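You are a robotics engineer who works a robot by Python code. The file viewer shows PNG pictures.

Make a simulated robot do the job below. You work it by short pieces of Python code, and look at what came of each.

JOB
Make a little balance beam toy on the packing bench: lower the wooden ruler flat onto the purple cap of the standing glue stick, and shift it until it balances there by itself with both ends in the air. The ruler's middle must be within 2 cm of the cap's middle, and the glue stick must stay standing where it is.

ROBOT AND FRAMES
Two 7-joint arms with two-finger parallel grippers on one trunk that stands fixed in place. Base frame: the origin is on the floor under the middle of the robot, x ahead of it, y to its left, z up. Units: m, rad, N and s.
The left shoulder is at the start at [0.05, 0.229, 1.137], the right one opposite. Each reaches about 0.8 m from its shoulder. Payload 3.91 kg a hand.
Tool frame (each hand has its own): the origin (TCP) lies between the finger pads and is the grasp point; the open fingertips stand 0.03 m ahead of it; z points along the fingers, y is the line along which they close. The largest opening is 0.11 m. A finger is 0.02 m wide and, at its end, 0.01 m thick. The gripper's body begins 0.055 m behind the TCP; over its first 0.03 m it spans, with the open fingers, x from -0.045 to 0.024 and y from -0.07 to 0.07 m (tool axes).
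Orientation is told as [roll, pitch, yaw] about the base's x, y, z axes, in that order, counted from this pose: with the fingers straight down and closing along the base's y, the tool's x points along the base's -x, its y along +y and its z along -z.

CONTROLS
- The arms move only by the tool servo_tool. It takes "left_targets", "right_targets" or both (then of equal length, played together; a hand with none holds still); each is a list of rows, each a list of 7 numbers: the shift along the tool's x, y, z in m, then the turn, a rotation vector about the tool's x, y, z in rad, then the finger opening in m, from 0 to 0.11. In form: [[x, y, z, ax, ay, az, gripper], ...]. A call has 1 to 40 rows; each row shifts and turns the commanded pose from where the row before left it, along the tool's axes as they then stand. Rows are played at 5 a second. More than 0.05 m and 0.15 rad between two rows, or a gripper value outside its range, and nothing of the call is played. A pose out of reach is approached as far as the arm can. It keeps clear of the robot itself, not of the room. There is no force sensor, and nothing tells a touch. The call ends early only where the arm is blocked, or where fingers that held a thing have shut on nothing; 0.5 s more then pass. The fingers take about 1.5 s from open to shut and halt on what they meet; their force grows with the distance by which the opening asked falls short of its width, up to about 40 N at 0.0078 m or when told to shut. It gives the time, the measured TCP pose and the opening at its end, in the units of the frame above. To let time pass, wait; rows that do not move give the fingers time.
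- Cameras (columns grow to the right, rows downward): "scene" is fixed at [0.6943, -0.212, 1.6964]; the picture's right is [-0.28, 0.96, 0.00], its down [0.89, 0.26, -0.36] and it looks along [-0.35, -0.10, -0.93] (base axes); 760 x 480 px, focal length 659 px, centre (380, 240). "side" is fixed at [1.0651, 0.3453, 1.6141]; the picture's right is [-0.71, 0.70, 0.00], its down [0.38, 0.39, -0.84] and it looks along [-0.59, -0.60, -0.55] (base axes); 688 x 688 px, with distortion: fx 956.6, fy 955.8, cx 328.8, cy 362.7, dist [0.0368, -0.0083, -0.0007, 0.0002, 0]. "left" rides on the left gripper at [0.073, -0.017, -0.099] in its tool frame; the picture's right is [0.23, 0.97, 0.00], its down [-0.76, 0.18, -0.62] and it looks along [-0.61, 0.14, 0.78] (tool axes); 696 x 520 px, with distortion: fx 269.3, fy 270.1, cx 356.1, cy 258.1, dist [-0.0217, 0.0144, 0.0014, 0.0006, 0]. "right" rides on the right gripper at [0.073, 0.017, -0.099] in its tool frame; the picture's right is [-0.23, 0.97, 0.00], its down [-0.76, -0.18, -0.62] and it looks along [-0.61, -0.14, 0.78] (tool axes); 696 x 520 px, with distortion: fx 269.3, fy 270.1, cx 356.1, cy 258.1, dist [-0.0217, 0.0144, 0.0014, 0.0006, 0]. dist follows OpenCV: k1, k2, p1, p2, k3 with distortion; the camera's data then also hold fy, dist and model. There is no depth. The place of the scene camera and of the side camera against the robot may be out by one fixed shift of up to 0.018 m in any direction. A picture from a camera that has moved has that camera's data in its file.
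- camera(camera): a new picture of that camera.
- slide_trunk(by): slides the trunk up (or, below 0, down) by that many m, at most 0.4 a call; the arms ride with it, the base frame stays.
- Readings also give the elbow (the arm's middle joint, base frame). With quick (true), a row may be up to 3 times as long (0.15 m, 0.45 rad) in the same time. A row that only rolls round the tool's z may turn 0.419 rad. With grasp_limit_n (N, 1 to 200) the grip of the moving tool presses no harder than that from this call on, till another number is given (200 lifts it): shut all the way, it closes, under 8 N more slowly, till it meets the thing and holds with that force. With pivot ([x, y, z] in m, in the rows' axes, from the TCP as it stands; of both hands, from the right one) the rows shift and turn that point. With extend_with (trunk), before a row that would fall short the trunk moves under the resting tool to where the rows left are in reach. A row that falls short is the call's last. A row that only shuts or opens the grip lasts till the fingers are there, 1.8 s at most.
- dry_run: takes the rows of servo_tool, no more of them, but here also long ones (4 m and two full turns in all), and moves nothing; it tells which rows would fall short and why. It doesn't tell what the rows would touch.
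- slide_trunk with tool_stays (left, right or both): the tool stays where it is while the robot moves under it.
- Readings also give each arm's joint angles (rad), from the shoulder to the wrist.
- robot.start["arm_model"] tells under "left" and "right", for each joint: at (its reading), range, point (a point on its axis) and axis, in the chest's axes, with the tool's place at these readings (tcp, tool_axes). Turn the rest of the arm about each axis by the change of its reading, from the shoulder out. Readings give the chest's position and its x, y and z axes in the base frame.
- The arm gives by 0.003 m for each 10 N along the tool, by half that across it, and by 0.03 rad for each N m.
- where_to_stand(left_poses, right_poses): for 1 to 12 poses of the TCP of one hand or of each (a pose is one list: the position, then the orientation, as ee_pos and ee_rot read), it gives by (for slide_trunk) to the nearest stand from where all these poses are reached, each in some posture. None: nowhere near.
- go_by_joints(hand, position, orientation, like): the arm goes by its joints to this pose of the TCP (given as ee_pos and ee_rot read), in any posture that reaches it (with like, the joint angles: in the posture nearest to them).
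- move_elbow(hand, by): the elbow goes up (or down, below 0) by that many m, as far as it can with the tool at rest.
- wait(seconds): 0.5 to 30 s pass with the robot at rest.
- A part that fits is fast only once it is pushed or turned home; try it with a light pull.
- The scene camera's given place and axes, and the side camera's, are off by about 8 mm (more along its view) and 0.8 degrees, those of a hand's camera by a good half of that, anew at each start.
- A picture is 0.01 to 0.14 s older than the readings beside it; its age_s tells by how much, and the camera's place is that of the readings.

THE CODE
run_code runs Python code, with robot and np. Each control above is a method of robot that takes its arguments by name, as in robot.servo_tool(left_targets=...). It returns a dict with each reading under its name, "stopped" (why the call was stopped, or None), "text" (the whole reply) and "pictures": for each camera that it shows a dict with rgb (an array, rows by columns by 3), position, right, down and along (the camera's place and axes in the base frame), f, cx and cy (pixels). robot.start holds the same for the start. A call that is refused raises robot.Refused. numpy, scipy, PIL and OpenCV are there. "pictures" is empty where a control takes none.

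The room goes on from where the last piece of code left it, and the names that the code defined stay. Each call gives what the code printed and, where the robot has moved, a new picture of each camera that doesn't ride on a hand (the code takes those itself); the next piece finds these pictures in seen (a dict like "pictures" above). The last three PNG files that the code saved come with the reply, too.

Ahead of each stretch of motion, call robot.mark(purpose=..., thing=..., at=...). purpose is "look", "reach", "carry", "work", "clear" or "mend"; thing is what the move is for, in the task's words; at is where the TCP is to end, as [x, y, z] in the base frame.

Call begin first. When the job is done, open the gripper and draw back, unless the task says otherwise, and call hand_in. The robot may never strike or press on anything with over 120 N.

Request:
begin()

```text
The code runs in /workdir/runs/start0.
t: 0.0
left_ee_pos: [0.4157, -0.0282, 1.0962]
left_ee_rot: [0.0, 0.001, 0.0]
left_width: 0.11
left_joint angles: [2.079, 0.157, -1.723, 1.515, -1.066, 1.539, -1.831]
left_elbow: [0.3237, 0.2595, 1.2861]
right_ee_pos: [0.2985, -0.3589, 1.0472]
right_ee_rot: [0.001, 0.001, -0.001]
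right_width: 0.1101
right_joint angles: [0.188, 1.728, 0.113, 2.255, -1.257, 1.703, -2.442]
right_elbow: [0.0611, -0.5314, 1.1932]
trunk travel left (down, up): [-0.357, 0.146]
chest position: [0.0006, -0.0012, 1.1377]
chest axes: [[1.0, 0.0, 0.0], [0.0, 1.0, 0.0], [0.0, 0.0, 1.0]]
at 0 s; pictures: scene, side
```

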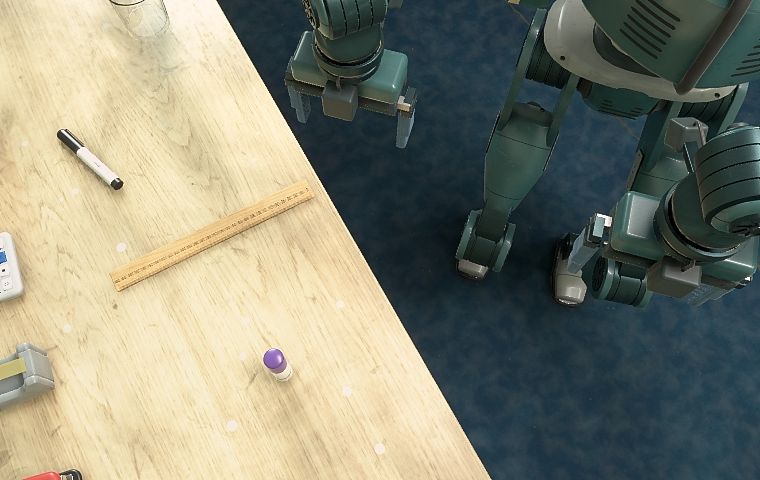

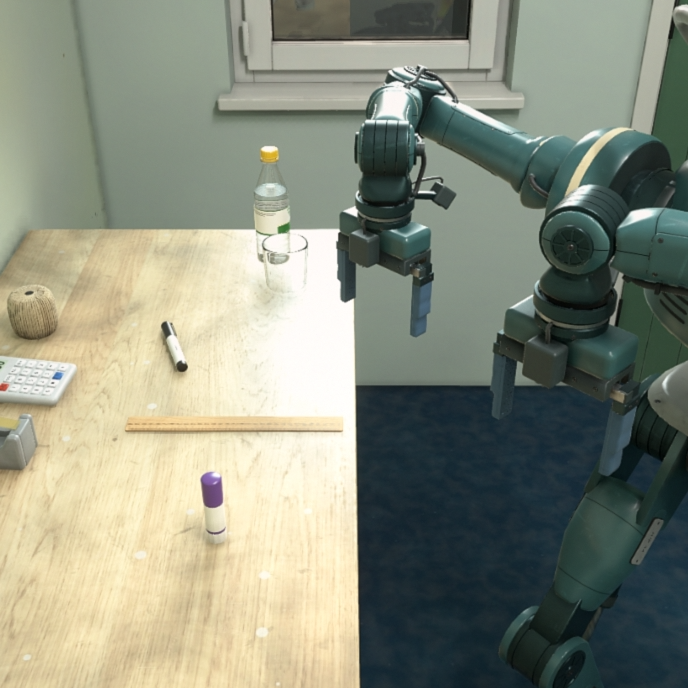

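```python
import cv2, os
from PIL import Image
S=robot.start
print(S.keys())
for k,v in S['pictures'].items():
    print(k,{a:(b if a!='rgb' else b.shape) for a,b in v.items()})
print(S['arm_model'])
def crop(p,box,s,name):
    im=Image.fromarray(p['rgb']).crop(box); im=im.resize((im.width*s,im.height*s),Image.BICUBIC); im.save(name)
crop(S['pictures']['scene'],(90,160,350,400),4,'a.png')
crop(S['pictures']['side'],(110,380,370,570),4,'b.png')
```

```text
dict_keys(['stopped', 'text', 't', 'left_ee_pos', 'left_ee_rot', 'left_width', 'left_joint angles', 'left_elbow', 'right_ee_pos', 'right_ee_rot', 'right_width', 'right_joint angles', 'right_elbow', 'trunk travel left (down, up)', 'chest position', 'chest axes', 'pictures', 'arm_model'])
scene {'position': array([ 0.6943, -0.212 ,  1.6964]), 'right': array([-0.2765,  0.961 ,  0.    ]), 'down': array([ 0.8949,  0.2575, -0.3646]), 'along': array([-0.3504, -0.1008, -0.9312]), 'f': 659.4, 'cx': 380.0, 'cy': 240.0, 'age_s': 0.038, 'rgb': (480, 760, 3)}
right {'position': array([ 0.2265, -0.3417,  1.144 ]), 'right': array([2.269e-01, 9.739e-01, 7.000e-04]), 'down': array([ 0.7615, -0.1778,  0.6232]), 'along': array([ 0.6072, -0.1409, -0.782 ]), 'f': 269.3, 'cx': 356.1, 'cy': 258.1, 'fy': 270.1, 'dist': array([-0.0217,  0.0144,  0.0014,  0.0006,  0.    ]), 'model': 'radial', 'age_s': 0.022, 'rgb': (520, 696, 3)}
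left {'position': array([ 0.3414, -0.0442,  1.1937]), 'right': array([-0.2271,  0.9738, -0.0015]), 'down': array([0.7611, 0.1784, 0.6236]), 'along': array([ 0.6076,  0.1405, -0.7818]), 'f': 269.3, 'cx': 356.1, 'cy': 258.1, 'fy': 270.1, 'dist': array([-0.0217,  0.0144,  0.0014,  0.0006,  0.    ]), 'model': 'radial', 'age_s': 0.018, 'rgb': (520, 696, 3)}
side {'position': array([1.0651, 0.3453, 1.6141]), 'right': array([-0.7144,  0.6998,  0.    ]), 'down': array([ 0.3834,  0.3914, -0.8366]), 'along': array([-0.5854, -0.5976, -0.5478]), 'f': 956.6, 'cx': 328.8, 'cy': 362.7, 'fy': 955.8, 'dist': array([ 0.0368, -0.0083, -0.0007,  0.0002,  0.    ]), 'model': 'radial', 'age_s': 0.034, 'rgb': (688, 688, 3)}
{'left': {'at': [2.07921, 0.15778, -1.72316, 1.51547, -1.0664, 1.54025, -1.83033], 'range': [[-1.15192, 2.96706], [-0.40143, 2.56563], [-2.56563, 2.56563], [0.03491, 2.51327], [-2.86234, 2.86234], [-2.00713, 2.00713], [-3.00197, 3.00197]], 'point': [[0.05, 0.1646, 0.0], [0.05, 0.229, 0.0], [0.1302, 0.2436, 0.0447], [0.3216, 0.2582, 0.1479], [0.3633, 0.1697, 0.1547], [0.4157, -0.0274, 0.1485], [0.4157, -0.0274, 0.0935]], 'axis': [[0.0, -1.0, 0.0], [-0.4868, 0.0, 0.8735], [-0.8626, -0.1572, -0.4808], [0.4603, 0.1499, -0.875], [-0.2569, 0.966, 0.0303], [0.9664, 0.257, 0.0002], [-0.0002, 0.0002, 1.0]], 'slides': [False, False, False, False, False, False, False], 'tcp': [0.4157, -0.0274, -0.0415], 'tool_axes': [[-1.0, -0.0005, -0.0002], [-0.0005, 1.0, -0.0002], [0.0002, -0.0002, -1.0]]}, 'right': {'at': [0.1878, 1.72857, 0.11414, 2.25566, -1.25629, 1.70274, -2.44189], 'range': [[-1.15192, 2.96706], [-0.40143, 2.56563], [-2.56563, 2.56563], [0.03491, 2.51327], [-2.86234, 2.86234], [-2.00713, 2.00713], [-3.00197, 3.00197]], 'point': [[0.05, -0.1646, 0.0], [0.05, -0.229, 0.0], [0.0473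, -0.3208, 0.0143], [0.06, -0.5348, 0.0537], [0.1444, -0.4886, 0.0725], [0.2991, -0.3583, 0.0994], [0.2991, -0.3583, 0.0444]], 'axis': [[0.0, -1.0, 0.0], [-0.9824, 0.0, -0.1867], [-0.0293, -0.9876, 0.1543], [-0.2951, 0.156, 0.9427], [0.7583, 0.6385, 0.1317], [-0.6441, 0.7649, 0.0], [0.0, 0.0, -1.0]], 'slides': [False, False, False, False, False, False, False], 'tcp': [0.2991, -0.3583, -0.0906], 'tool_axes': [[-1.0, -0.0002, 0.0], [-0.0002, 1.0, 0.0], [0.0, 0.0, -1.0]]}}
at 0 s; pictures: a.png, b.png
```

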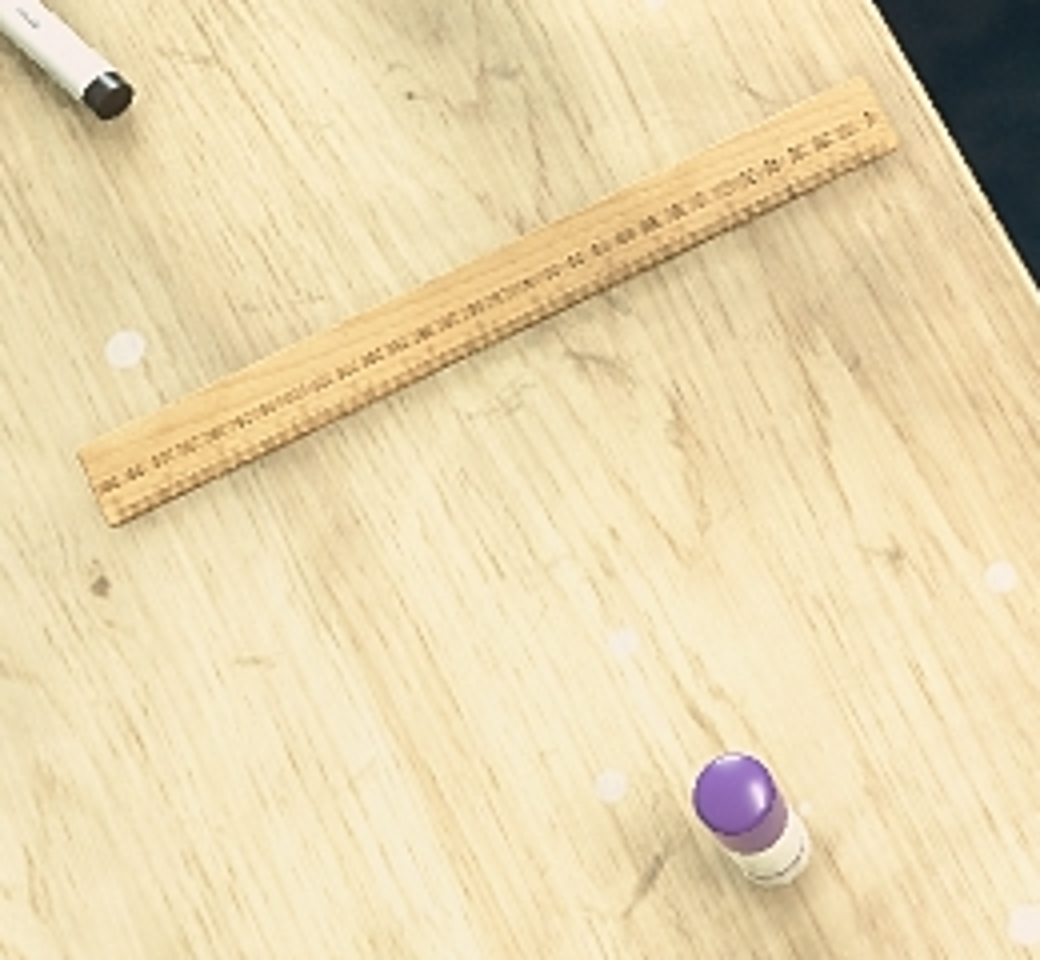

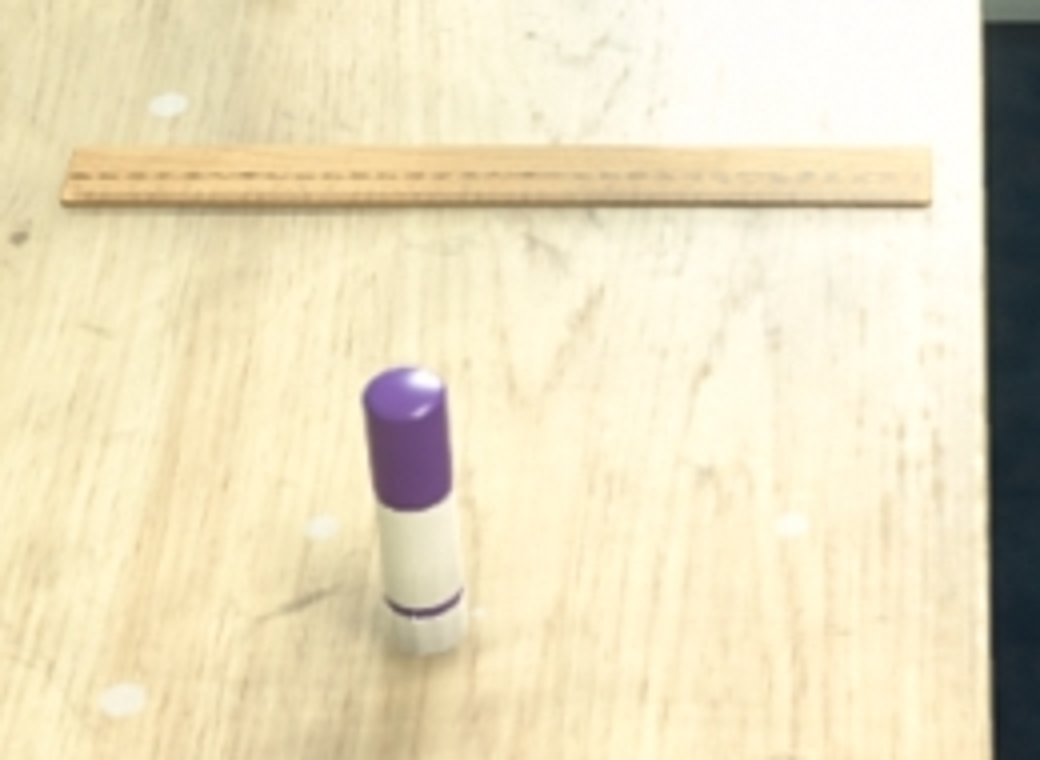

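```python
from scipy.spatial.transform import Rotation as Rot
def Kd(p):
    K=np.array([[p['f'],0,p['cx']],[0,p.get('fy',p['f']),p['cy']],[0,0,1.]]); d=np.array(p.get('dist',np.zeros(5)),float); return K,d
def Rm(p):
    R=np.array([p['right'],p['down'],p['along']]); U,_,V=np.linalg.svd(R); return U@V
def ray(p,uv):
    K,d=Kd(p); n=cv2.undistortPoints(np.array([[uv]],float),K,d)[0,0]
    v=Rm(p).T@np.array([n[0],n[1],1]); return np.array(p['position']),v/np.linalg.norm(v)
def proj(p,X):
    K,d=Kd(p); X=np.atleast_2d(X).astype(float); c=(X-p['position'])@Rm(p).T
    return cv2.projectPoints(c,np.zeros(3),np.zeros(3),K,d)[0][:,0]
def tri(*obs):
    A=np.zeros((3,3));b=np.zeros(3);rs=[ray(p,uv) for p,uv in obs]
    for o,v in rs:
        M=np.eye(3)-np.outer(v,v);A+=M;b+=M@o
    X=np.linalg.solve(A,b); return X,[np.linalg.norm(np.cross(X-o,v)) for o,v in rs]
def onz(p,uv,z):
    o,v=ray(p,uv); return o+v*(z-o[2])/v[2]
np.set_printoptions(precision=4,suppress=True)
sc=S['pictures']['scene'];sd=S['pictures']['side']
fa=lambda x,y:(90+(x+.5)/4-.5,160+(y+.5)/4-.5)
fb=lambda x,y:(110+(x+.5)/4-.5,380+(y+.5)/4-.5)
pairs={'c1':((78,454),(73,148)),'c2':((112,526),(62,201)),'c3':((897,146),(931,201)),'c4':((862,76),(931,148)),
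'cap':((734,794),(404,393)),'dot1':((125,349),(168,104)),'dot2':((611,786),(122,699)),'dot3':((623,644),(322,527)),'dot4':((1001,577),(792,525)),'knot':((100,585),(19,238))}
for k,(a,b) in pairs.items(): print(k,tri((sc,fa(*a)),(sd,fb(*b))))
Image.fromarray(S['pictures']['left']['rgb']).save('l.png');Image.fromarray(S['pictures']['right']['rgb']).save('r.png')
```

```text
c1 (array([ 0.501 , -0.6647,  0.7898]), [np.float64(0.012912242055058533), np.float64(0.012912242055058427)])
c2 (array([ 0.5222, -0.6413,  0.7898]), [np.float64(0.013360559672011413), np.float64(0.013360559672011387)])
c3 (array([ 0.3029, -0.4204,  0.7898]), [np.float64(0.010804474325475873), np.float64(0.010804474325475818)])
c4 (array([ 0.2786, -0.4433,  0.7886]), [np.float64(0.009937627069693453), np.float64(0.009937627069693528)])
cap (array([ 0.5671, -0.3769,  0.8852]), [np.float64(0.011016714008995378), np.float64(0.01101671400899538)])
dot1 (array([ 0.4578, -0.6673,  0.7859]), [np.float64(0.012885319647351852), np.float64(0.012885319647351937)])
dot2 (array([ 0.5789, -0.4777,  0.7061]), [np.float64(0.021886392690624697), np.float64(0.021886392690624645)])
dot3 (array([ 0.5173, -0.4743,  0.741 ]), [np.float64(0.004351430867846473), np.float64(0.004351430867846754)])
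dot4 (array([ 0.454 , -0.3319,  0.79  ]), [np.float64(0.010629042124247028), np.float64(0.010629042124247114)])
knot (array([ 0.543 , -0.6377,  0.7867]), [np.float64(0.013354930742035222), np.float64(0.013354930742035311)])
at 0 s; pictures: l.png, r.png
```

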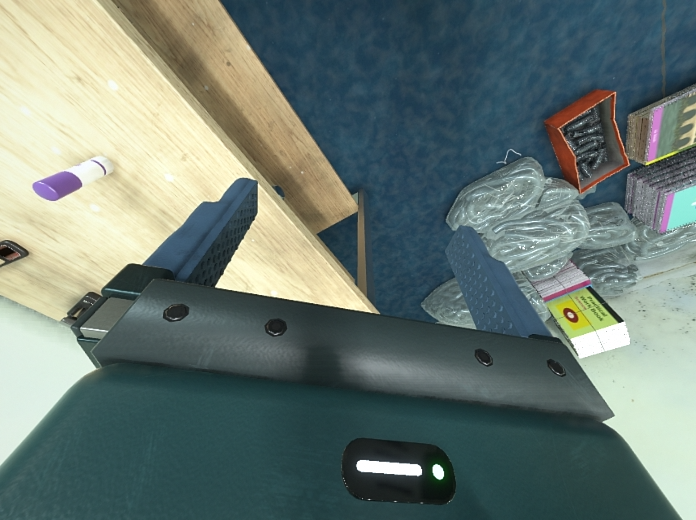

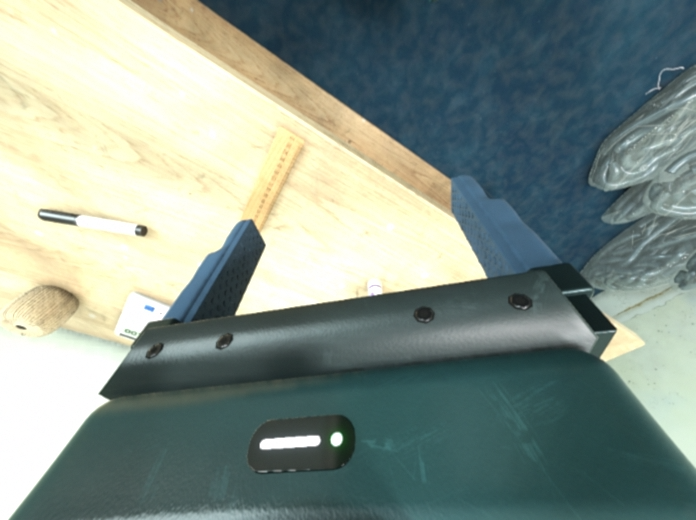

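```python
from PIL import ImageDraw
R0=np.array([[-1,0,0],[0,1,0],[0,0,-1.]])
def toolR(rpy): return Rot.from_euler('xyz',rpy).as_matrix()@R0
def tips(st,h):
    R=toolR(st[h+'_ee_rot']);p=np.array(st[h+'_ee_pos']);w=st[h+'_width']/2
    return np.array([p+R@np.array([x,s*y,0.03]) for s in(-1,1) for x,y in((-.01,w),(.01,w),(.01,w+.01),(-.01,w+.01))])
def cropd(p,box,s,pts=None,pj=None):
    im=Image.fromarray(p['rgb']).crop(box); im=im.resize((im.width*s,im.height*s),Image.BICUBIC)
    d=ImageDraw.Draw(im)
    if pts is not None:
        for u,v in (pj or proj)(p,pts):
            x=(u-box[0]+.5)*s-.5;y=(v-box[1]+.5)*s-.5; d.ellipse((x-2,y-2,x+2,y+2),fill=(255,0,0))
    return im
def sheet(ims,cols,name):
    w=max(i.width for i in ims);h=max(i.height for i in ims);rows=-(-len(ims)//cols)
    o=Image.new('RGB',(w*cols,h*rows))
    for k,i in enumerate(ims):o.paste(i,((k%cols)*w,(k//cols)*h))
    o.save(name)
T=np.vstack([tips(S,'left'),tips(S,'right')])
sheet([cropd(sc,(275,70,435,170),6,T),cropd(sc,(550,210,750,320),5,T)],1,'a.png')
sheet([cropd(sd,(310,250,470,350),6,T),cropd(sd,(470,370,660,490),5,T)],1,'b.png')
def rect(p,z,x0=0.15,x1=0.85,y0=-0.85,y1=-0.1,res=0.001,pj=None):
    xs=np.arange(x0,x1,res);ys=np.arange(y0,y1,res);X,Y=np.meshgrid(xs,ys,indexing='ij')
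    P=np.stack([X.ravel(),Y.ravel(),np.full(X.size,z)],1)
    c=(P-p['position'])@Rm(p).T;K,d=Kd(p)
    ok=c[:,2]>0.02;x=c[:,0]/c[:,2];y=c[:,1]/c[:,2];r2=x*x+y*y;k=1+d[0]*r2+d[1]*r2*r2
    u=K[0,0]*(x*k+2*d[2]*x*y+d[3]*(r2+2*x*x))+K[0,2];v=K[1,1]*(y*k+d[2]*(r2+2*y*y)+2*d[3]*x*y)+K[1,2]
    u[~ok]=-10
    return cv2.remap(p['rgb'],u.reshape(X.shape).astype('f4'),v.reshape(X.shape).astype('f4'),cv2.INTER_CUBIC)
sheet([Image.fromarray(rect(S['pictures'][k],0.786)) for k in('scene','side','left','right')],2,'c.png')
```

```text
at 0 s; pictures: a.png, b.png, c.png
```

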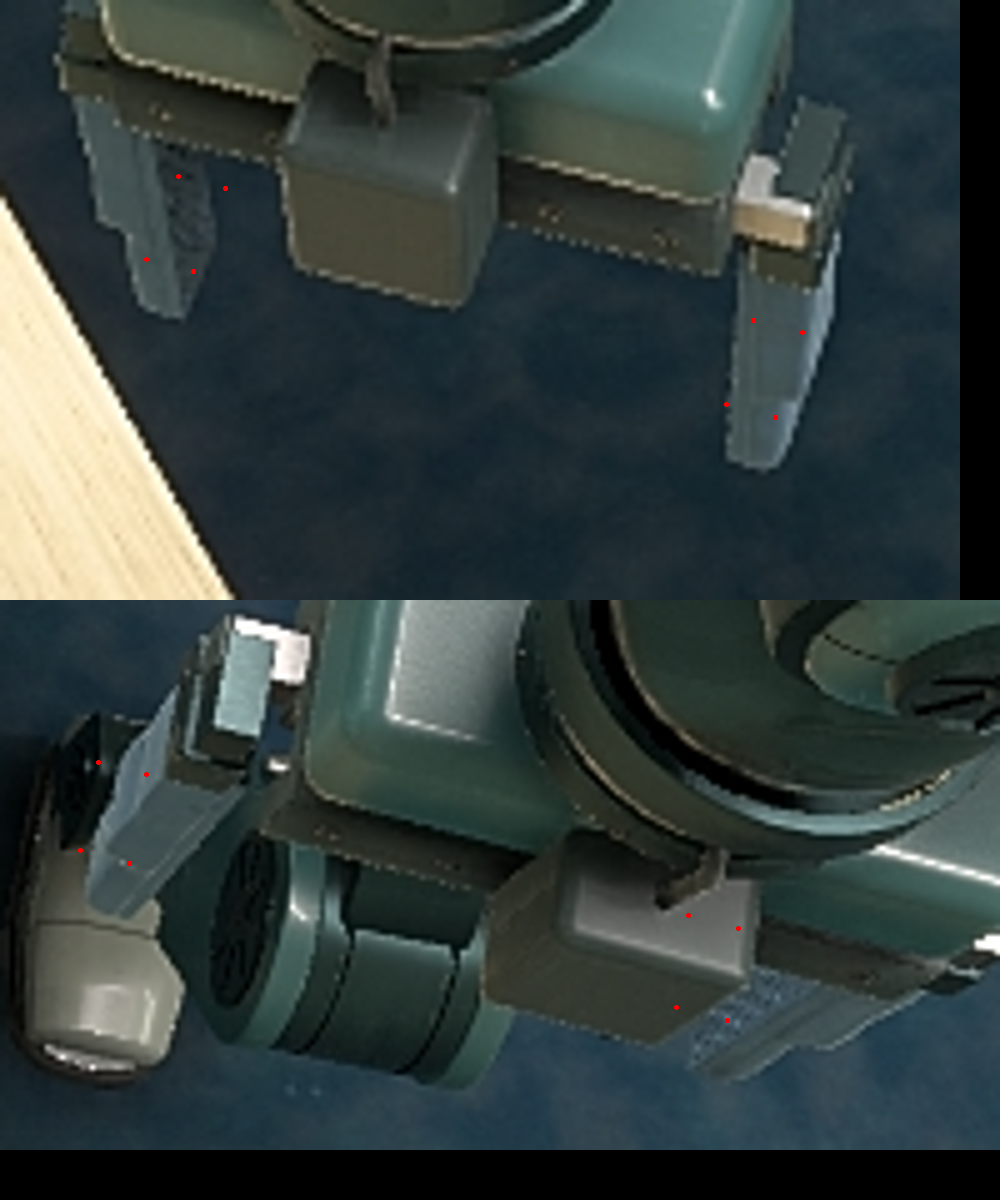

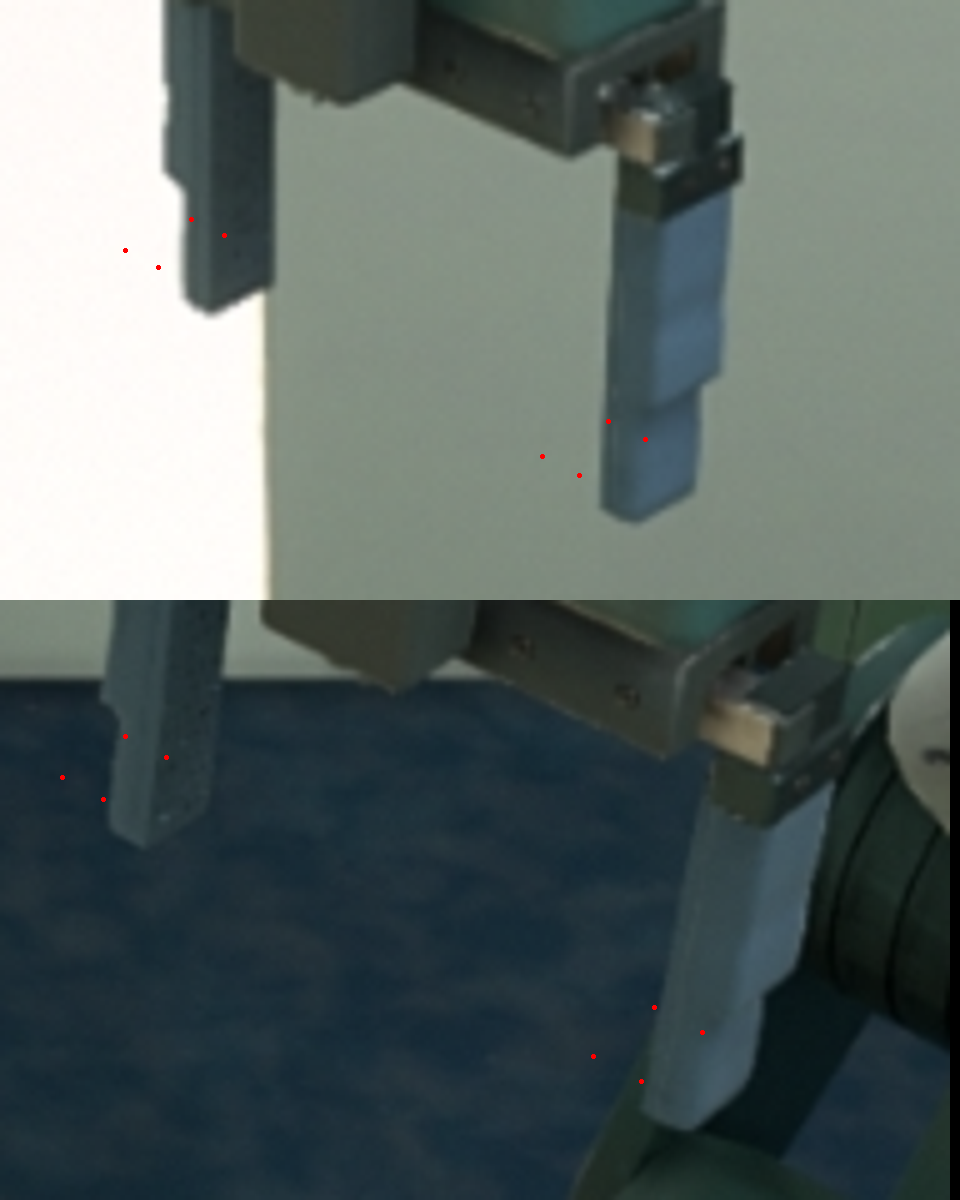

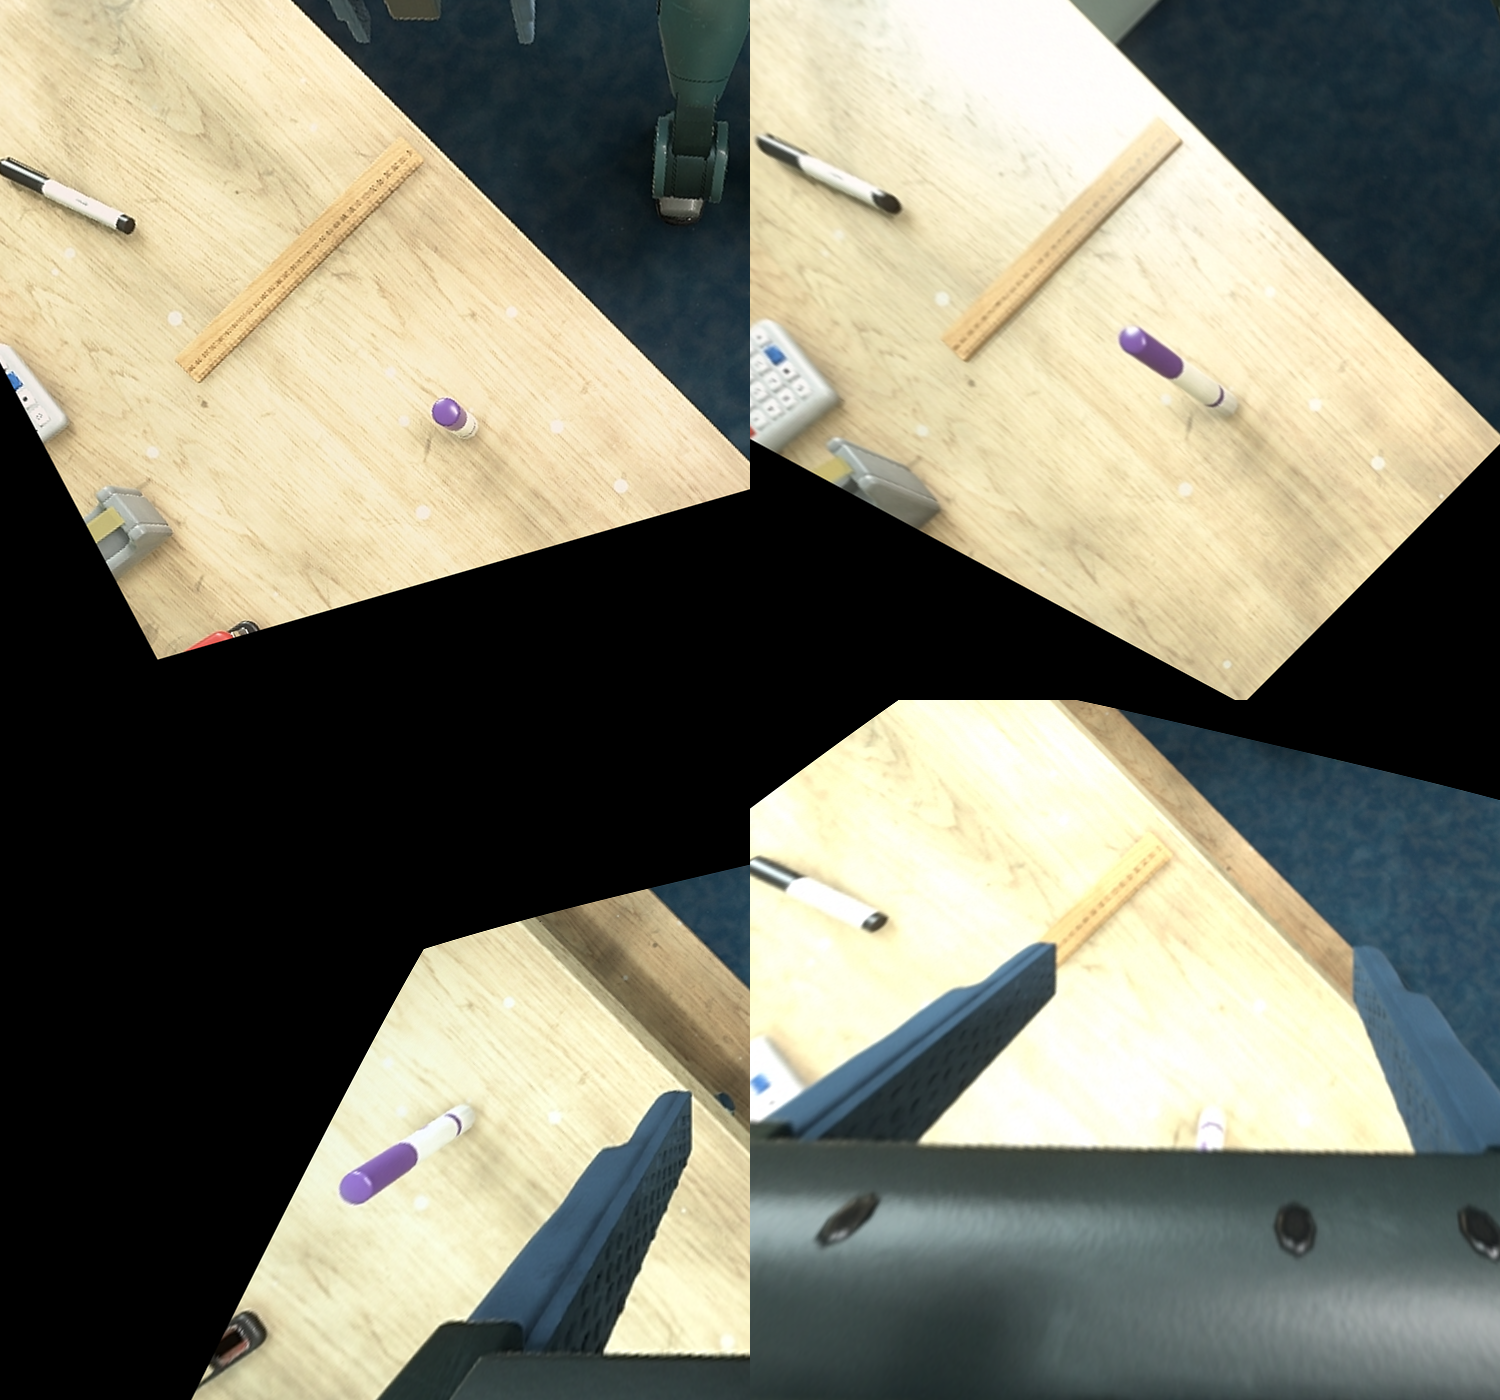

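```python
pr=S['pictures']['right'];pl=S['pictures']['left']
sheet([cropd(pr,(215,200,285,270),9,tips(S,'right')),cropd(pr,(430,160,500,230),9,tips(S,'right')),cropd(pl,(210,160,280,230),9,tips(S,'left')),cropd(pl,(430,210,500,280),9,tips(S,'left'))],2,'a.png')
sheet([cropd(pl,(20,140,130,215),8),cropd(sc,(250,338,305,393),11),cropd(sd,(180,462,255,552),7)],2,'b.png')
```

```text
at 0 s; pictures: a.png, b.png
```

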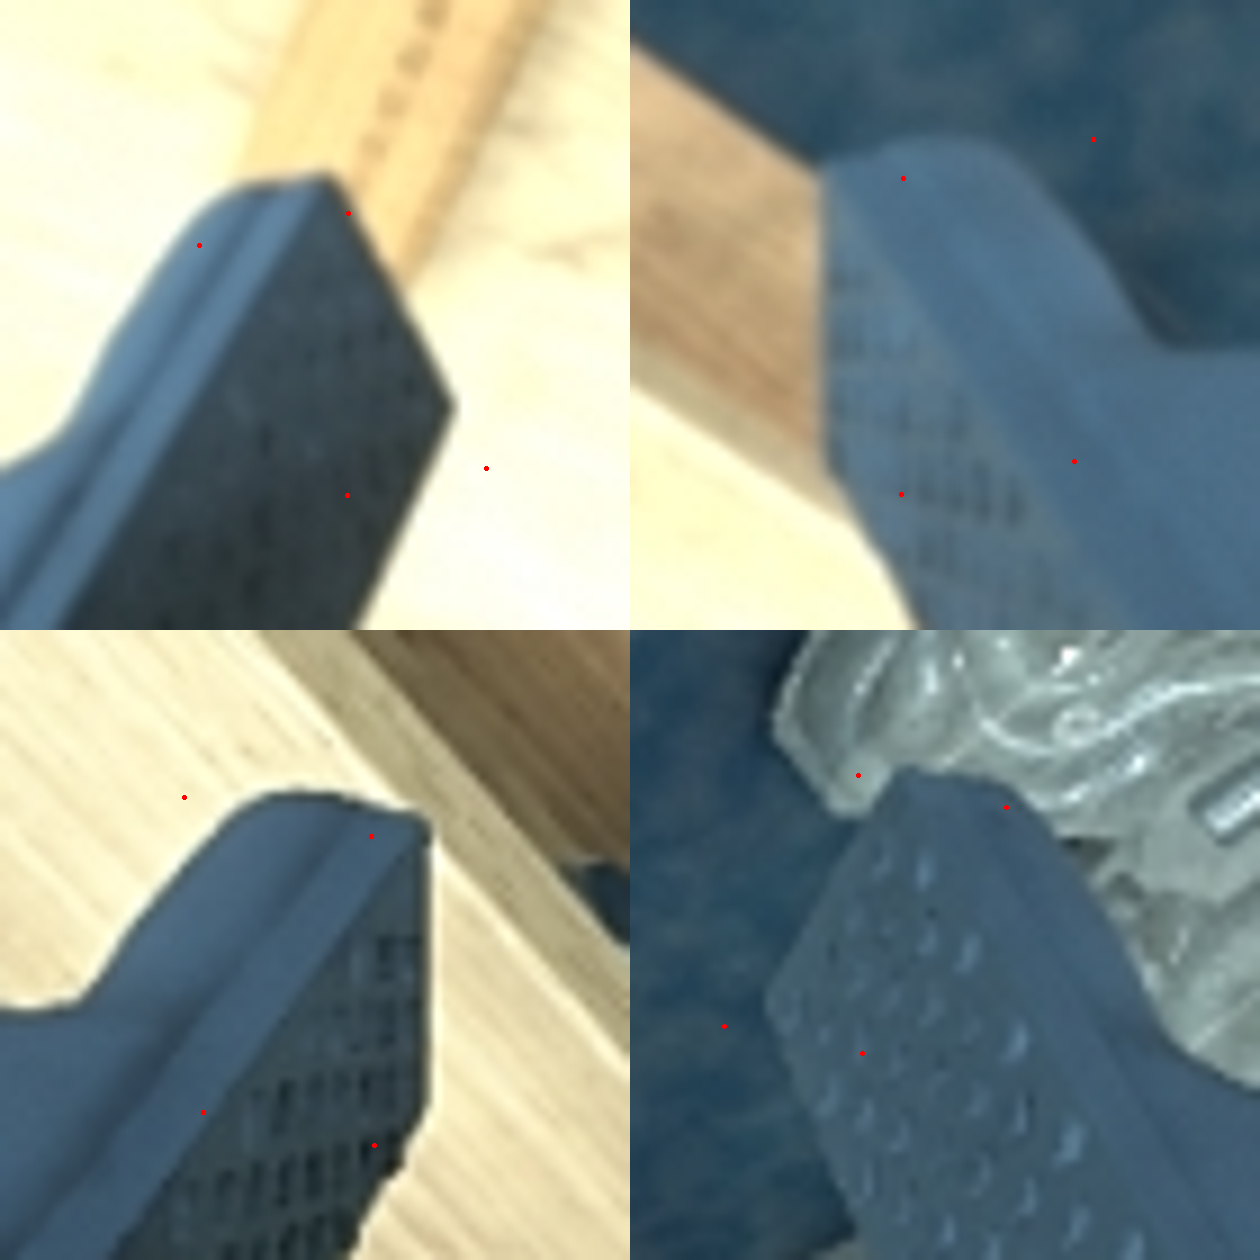

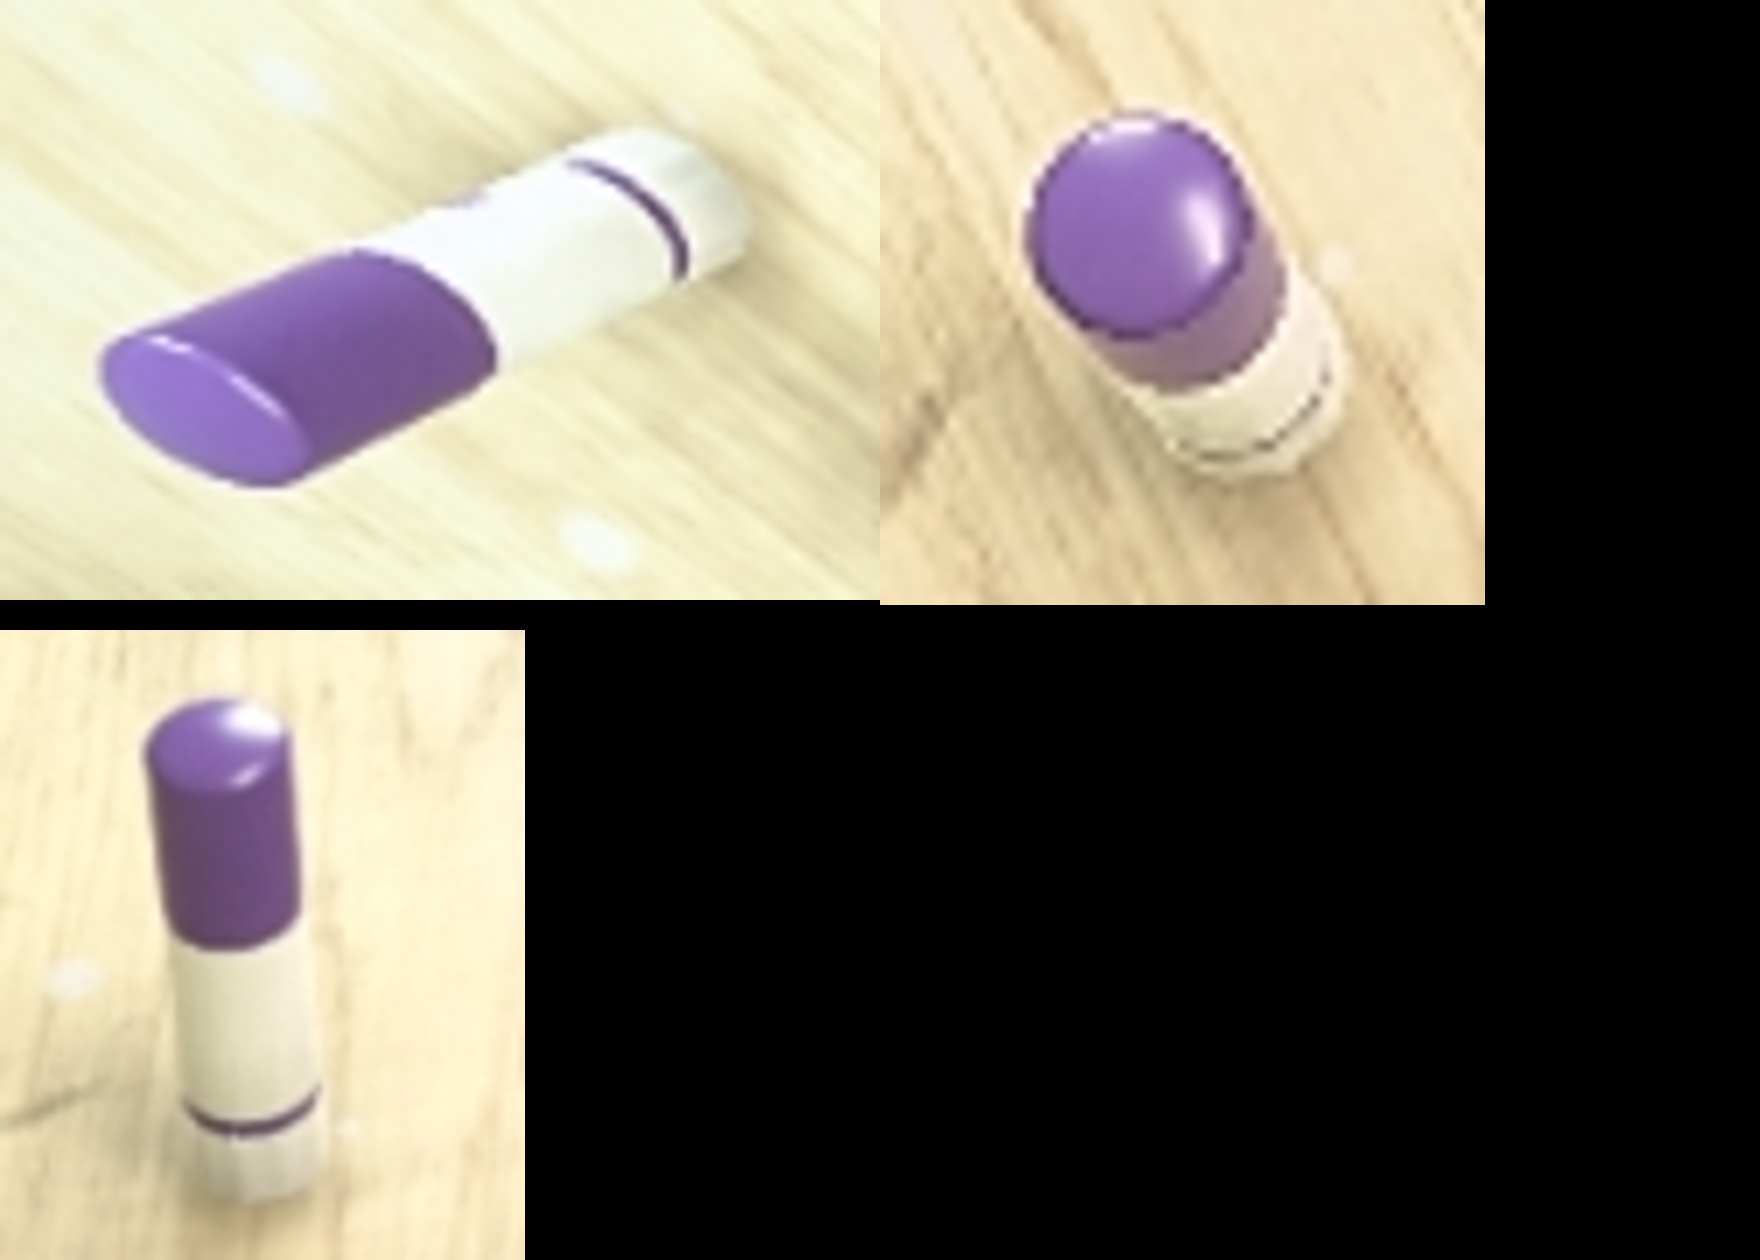

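```python
from scipy.optimize import least_squares
from scipy.sparse import lil_matrix
def uc(x,y,box,s): return (box[0]+(x+.5)/s-.5, box[1]+(y+.5)/s-.5)
def fproj(p,P):
    c=(np.atleast_2d(P)-p['position'])@np.array([p['right'],p['down'],p['along']]).T;K,d=Kd(p)
    x=c[:,0]/c[:,2];y=c[:,1]/c[:,2];r2=x*x+y*y;k=1+d[0]*r2+d[1]*r2*r2
    return np.stack([K[0,0]*(x*k+2*d[2]*x*y+d[3]*(r2+2*x*x))+K[0,2],K[1,1]*(y*k+d[2]*(r2+2*y*y)+2*d[3]*x*y)+K[1,2]],1)
def corr(p,c):
    R=Rm(p);q=dict(p);q['position']=np.array(p['position'])+R.T@c[:3]
    R2=Rot.from_rotvec(c[3:]).as_matrix()@R;q['right'],q['down'],q['along']=R2;return q
CAMS=['scene','side','left','right']
V={k+'0':dict(cam=k,p=S['pictures'][k]) for k in CAMS}
C={k:np.zeros(6) for k in CAMS};ZT=0.786
def cv_(v): return corr(V[v]['p'],C[V[v]['cam']]+V[v].get('d',0))
def tp(st,h,loc): return np.array(st[h+'_ee_pos'])+toolR(st[h+'_ee_rot'])@np.array(loc)
known=[]
def K_(v,st,h,loc,uv,s): known.append((v,tp(st,h,loc),np.array(uv),s))
K_('scene0',S,'right',(-.01,-.06,.03),uc(162,315,(275,70),6),1);K_('scene0',S,'right',(-.01,.06,.03),uc(752,467,(275,70),6),1)
K_('scene0',S,'left',(-.01,-.06,.03),uc(106,310,(550,210),5),1);K_('scene0',S,'left',(-.01,.06,.03),uc(716,476,(550,210),5),1)
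K_('side0',S,'right',(-.01,-.055,.03),uc(212,316,(310,250),6),1);K_('side0',S,'right',(-.01,.055,.03),uc(600,507,(310,250),6),1)
K_('side0',S,'left',(-.01,-.055,.03),uc(146,250,(470,370),5),1);K_('side0',S,'left',(-.01,.055,.03),uc(642,512,(470,370),5),1)
K_('right0',S,'right',(.01,-.055,.03),uc(329,172,(215,200),9),2.5);K_('right0',S,'right',(-.01,-.055,.03),uc(457,405,(215,200),9),2.5)
K_('right0',S,'right',(.01,.055,.03),uc(820-630,170,(430,160),9),2.5);K_('right0',S,'right',(-.01,.055,.03),uc(826-630,465,(430,160),9),2.5)
K_('left0',S,'left',(.01,-.055,.03),uc(431,820-630,(210,160),9),2.5);K_('left0',S,'left',(-.01,-.055,.03),uc(429,1110-630,(210,160),9),2.5)
K_('left0',S,'left',(.01,.055,.03),uc(898-630,765-630,(430,210),9),2.5);K_('left0',S,'left',(-.01,.055,.03),uc(765-630,1000-630,(430,210),9),2.5)
free={k:[('scene0',fa(*pairs[k][0])),('side0',fb(*pairs[k][1]))] for k in('c1','c2','c3','c4')}
free['cap']=[('scene0',uc(1139-880,226,(250,338),11)),('side0',uc(217,745-630,(180,462),7)),('left0',uc(205,410,(20,140),8))]
plane=[[('scene0',fa(*pairs[k][0])),('side0',fb(*pairs[k][1]))] for k in('dot1','dot4','knot')]
def fr(v,c,r): return (v,fproj(V[v]['p'],[0.15+r*.001,-0.85+c*.001,0.786])[0])
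plane+= [[fr('scene0',557,426),fr('side0',1316-750,405),fr('left0',555,1118-700)],[fr('scene0',423,512),fr('side0',1185-750,490),fr('left0',421,1203-700)],
 [fr('scene0',621,486),fr('side0',1378-750,463)],[fr('scene0',152,452),fr('side0',921-750,430)],[fr('scene0',512,312),fr('left0',509,1002-700),fr('right0',1258-750,1005-700)]]
def BA(plane,free,sp=0.6,verbose=True,pv=(0.0004,0.001)):
    global ZT,FP
    vs=list(V);fk=list(free);npl=len(plane)
    hv=[v for v in vs if V[v]['cam'] in('left','right')]
    P0=np.array([onz(cv_(t[0][0]),t[0][1],ZT)[:2] for t in plane]);F0=np.array([tri(*[(cv_(v),uv) for v,uv in free[k]])[0] for k in fk])
    nb=25+6*len(hv)
    x0=np.concatenate([np.concatenate([C[k] for k in CAMS]),[ZT],np.zeros(6*len(hv)),P0.ravel(),F0.ravel()])
    ob={v:([],[]) for v in vs}
    for i,t in enumerate(plane+[free[k] for k in fk]):
        for v,uv in t: ob[v][0].append(i);ob[v][1].append(uv)
    def f(x,sparse=False):
        cs={k:x[6*i:6*i+6] for i,k in enumerate(CAMS)}
        P=np.vstack([np.c_[x[nb:nb+2*npl].reshape(-1,2),np.full(npl,x[24])],x[nb+2*npl:].reshape(-1,3)])
        q={v:corr(V[v]['p'],cs[V[v]['cam']]+(x[25+6*hv.index(v):31+6*hv.index(v)] if v in hv else 0)) for v in vs}
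        r=[];idx=[]
        for v in vs:
            if ob[v][0]:
                e=((fproj(q[v],P[ob[v][0]])-np.array(ob[v][1]))/sp);n=np.linalg.norm(e,axis=1,keepdims=True)+1e-9
                e=e*np.sqrt(4*np.log1p(n*n/4))/n
                r.append(e.ravel());idx+=list(np.repeat(ob[v][0],2))
        for v,X,uv,s in known:r.append((fproj(q[v],X)[0]-uv)/s)
        for k in CAMS:r.append(cs[k]/np.repeat([0.012,0.012] if k[0]=='s' else [0.004,0.007],3))
        r.append(x[25:nb]/np.tile(np.repeat(pv,3),len(hv)))
        r=np.concatenate(r)
        return (r,idx) if sparse else r
    r,idx=f(x0,True);Sp=lil_matrix((len(r),len(x0)),dtype=int);Sp[:,:nb]=1
    for j,i in enumerate(idx):
        if i<npl:Sp[j,nb+2*i:nb+2*i+2]=1
        else:a=nb+2*npl+3*(i-npl);Sp[j,a:a+3]=1
    from scipy.optimize._numdiff import approx_derivative
    x=x0
    for it in range(15):
        J=approx_derivative(f,x,method='2-point',abs_step=1e-7,sparsity=Sp);r=f(x);H=(J.T@J).toarray()
        dx=-np.linalg.solve(H+1e-6*np.eye(len(x)),J.T@r);a=1
        while a>1e-3 and (f(x+a*dx)**2).sum()>(r**2).sum():a/=2
        x=x+a*dx
        if abs(a*dx[:nb]).max()<2e-6:break
    sg=np.sqrt(np.diag(np.linalg.inv(H)));r=f(x)
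    for i,k in enumerate(CAMS):C[k]=x[6*i:6*i+6]
    for i,v in enumerate(hv):V[v]['d']=x[25+6*i:31+6*i]
    ZT=x[24];FP=dict(zip(fk,x[nb+2*npl:].reshape(-1,3)))
    if verbose:
        print('rms',np.sqrt((r[:len(idx)]**2).mean())*sp,'ZT',ZT,sg[24]);print('known',r[len(idx):len(idx)+2*len(known)].round(1))
        for i,k in enumerate(CAMS):print(k,C[k],sg[6*i:6*i+6])
        for v in hv:print(v,V[v]['d'])
        for i,k in enumerate(fk):print(k,FP[k],sg[nb+2*npl+3*i:][:3])
BA(plane,free,sp=1.0)
def hp(im):
    g=im.astype('f4')[...,1:].mean(2);return cv2.GaussianBlur(g,(0,0),1.2)-cv2.GaussianBlur(g,(0,0),6)
def tmask(im):
    a=im.astype(int);m=(a[...,1]>150)&(a[...,0]-a[...,1]<32)
    return m
def match(ref,others,step=30,h=20,sr=6,th=0.6,box=(0.15,0.85,-0.85,-0.1),res=0.001,excl=None):
    ims={v:rect(cv_(v),ZT,*box,res=res) for v in [ref]+others};H={v:hp(ims[v]) for v in ims};M={v:tmask(ims[v]) for v in ims}
    out=[];cnt={v:0 for v in others}
    for r in range(h+sr,H[ref].shape[0]-h-sr,step):
        for c in range(h+sr,H[ref].shape[1]-h-sr,step):
            X=np.array([box[0]+r*res,box[2]+c*res,ZT])
            if excl is not None and excl(X,h*res*1.41):continue
            if M[ref][r-h-sr:r+h+sr+1,c-h-sr:c+h+sr+1].mean()<0.985:continue
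            t=[(ref,fproj(cv_(ref),X)[0])]
            for v in others:
                if M[v][r-h-sr:r+h+sr+1,c-h-sr:c+h+sr+1].mean()<0.985:continue
                m=cv2.matchTemplate(H[v][r-h-sr:r+h+sr+1,c-h-sr:c+h+sr+1],H[ref][r-h:r+h+1,c-h:c+h+1],cv2.TM_CCOEFF_NORMED)
                i,j=np.unravel_index(m.argmax(),m.shape)
                if m[i,j]<th or i in(0,2*sr) or j in(0,2*sr):continue
                g=np.array([m[i+1,j]-m[i-1,j],m[i,j+1]-m[i,j-1]])/2
                xy=(m[i+1,j+1]+m[i-1,j-1]-m[i+1,j-1]-m[i-1,j+1])/4
                Hs=np.array([[m[i+1,j]+m[i-1,j]-2*m[i,j],xy],[xy,m[i,j+1]+m[i,j-1]-2*m[i,j]]])
                if np.linalg.eigvalsh(Hs).max()>-0.02:continue
                d=-np.linalg.solve(Hs,g)
                t.append((v,fproj(cv_(v),X+np.array([i-sr+d[0],j-sr+d[1],0])*res)[0]));cnt[v]+=1
            if len(t)>1:out.append(t)
    print(ref,cnt);return out
def exr(X,m):
    c=np.mean([FP[k] for k in('c1','c2','c3','c4')],0);u=FP['c1']+FP['c2']-FP['c3']-FP['c4'];u/=np.linalg.norm(u);d=X-c
    return (abs(d@u)<.16+m and abs(np.cross(u,d)[2])<.018+m) or np.linalg.norm((X-FP['cap'])[:2])<0.025+m
pl2=match('scene0',['side0','left0','right0'],excl=exr)
BA(plane+pl2,free)
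```

```text
rms 0.18537083122027853 ZT 0.7987783210071477 0.002090992272174344
known [ 0.1  0.1 -0.8 -0.3  0.8  0.6 -0.4 -0.2  0.4  0.2 -0.4  0.1  0.7  0.1
 -0.4 -0.5 -0.2  0.1  0.1  1.   0.2 -0.7  0.  -0.1  0.  -0.3  0.   0.5
  0.  -0.4 -0.2  0.3]
scene [-0.0001 -0.0027  0.008  -0.0114 -0.0019  0.0043] [0.0046 0.0046 0.0019 0.0059 0.0057 0.0031]
side [-0.0001 -0.0112 -0.0044  0.0006  0.0098 -0.0033] [0.0047 0.0044 0.0044 0.0039 0.0041 0.0041]
left [-0.0023  0.0016 -0.0012 -0.0008  0.003   0.0035] [0.001  0.0011 0.0016 0.0051 0.0037 0.0042]
right [ 0.0026  0.0024 -0.0038  0.0016 -0.0031  0.0029] [0.0013 0.0012 0.0017 0.0056 0.0056 0.0061]
left0 [-0.      0.     -0.     -0.      0.0001  0.0001]
right0 [ 0.      0.     -0.      0.     -0.0001  0.0001]
c1 [ 0.5003 -0.6668  0.8018] [0.0022 0.0039 0.0044]
c2 [ 0.5211 -0.644   0.8012] [0.0021 0.0037 0.0043]
c3 [ 0.303  -0.4253  0.8027] [0.0028 0.0026 0.0041]
c4 [ 0.2797 -0.4477  0.8023] [0.003  0.0028 0.0043]
cap [ 0.5633 -0.3829  0.8935] [0.0012 0.0016 0.0022]
scene0 {'side0': 168, 'left0': 39, 'right0': 35}
rms 0.11962296178930895 ZT 0.7996818538067899 0.0010549419794953956
known [-0.2 -0.4 -0.8 -0.7  1.2  0.9 -0.2  0.  -0.  -0.  -0.7 -0.2  0.9  0.
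 -0.3 -0.7  0.6 -0.3  0.7  0.4 -0.1 -0.4 -0.3  0.   0.  -0.4 -0.   0.4
 -0.2 -0.4 -0.3  0.2]
scene [-0.0023 -0.0071  0.0087 -0.0053 -0.0047  0.0035] [0.0027 0.0025 0.0017 0.003  0.0033 0.0021]
side [-0.0031 -0.0146 -0.0066  0.0037  0.0071 -0.0059] [0.0022 0.0016 0.0026 0.0013 0.002  0.0016]
left [-0.0021  0.0012 -0.0015  0.0025  0.0031  0.0046] [0.0008 0.0009 0.0012 0.0026 0.0025 0.0023]
right [ 0.0029  0.0022 -0.0061  0.007  -0.0002  0.0091] [0.0011 0.001  0.001  0.0033 0.0034 0.0025]
left0 [-0.      0.     -0.      0.0001  0.0001  0.0001]
right0 [ 0.      0.     -0.0001  0.0001 -0.      0.0002]
c1 [ 0.5012 -0.6648  0.8031] [0.0015 0.0023 0.0023]
c2 [ 0.5219 -0.6423  0.8024] [0.0014 0.0022 0.0023]
c3 [ 0.3043 -0.4238  0.8028] [0.0017 0.0015 0.0023]
c4 [ 0.2809 -0.4461  0.8025] [0.0017 0.0016 0.0023]
cap [ 0.564  -0.3826  0.8943] [0.0008 0.0011 0.0012]
at 0 s; pictures: none, as the robot has not moved
```

```python
def rows_to(p0,R_0,p1,R_1,w0,w1,n,via=None):
    rv=Rot.from_matrix(R_0.T@R_1).as_rotvec();rows=[];pp=np.array(p0,float);Rp=R_0;p0=np.array(p0,float);p1=np.array(p1,float)
    for i in range(1,n+1):
        s=0.5-0.5*np.cos(np.pi*i/n)
        if via is None:p=p0+(p1-p0)*s
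        else:
            cp=[p0]+[np.array(v,float) for v in via]+[p1]
            while len(cp)>1:cp=[a+(b-a)*s for a,b in zip(cp[:-1],cp[1:])]
            p=cp[0]
        R=R_0@Rot.from_rotvec(rv*s).as_matrix()
        rows.append([*map(float,Rp.T@(p-pp)),*map(float,Rot.from_matrix(Rp.T@R).as_rotvec()),float(w0+(w1-w0)*i/n)]);pp=p;Rp=R
    return rows
cen=np.mean([FP[k] for k in('c1','c2','c3','c4')],0);u=FP['c1']+FP['c2']-FP['c3']-FP['c4'];yaw=np.arctan2(u[1],u[0]);print(cen,yaw,np.linalg.norm(u)/2)
Rg=toolR([0,0,yaw]);st=S
hov=np.array([cen[0],cen[1],0.93])
r1=rows_to(st['right_ee_pos'],toolR(st['right_ee_rot']),hov,Rg,0.11,0.06,12,via=[[cen[0],cen[1],1.02]])
g=np.array([cen[0],cen[1],0.831]);cp=np.array([*FP['cap'][:2],0.926])
r2=rows_to(hov,Rg,g,Rg,.06,.06,4)+rows_to(g,Rg,cp,Rg,.03,.03,12,via=[g+[0,0,.16],cp+[0,0,.07]])+rows_to(cp,Rg,cp+[0,0,.12],Rg,.06,.06,4)
print(robot.dry_run(right_targets=r1+r2)['text'])
```

```text
[ 0.4021 -0.5443  0.8027] -0.7844601318684554 0.309361398765696
every row is in reach
at 0 s; pictures: scene, side
```

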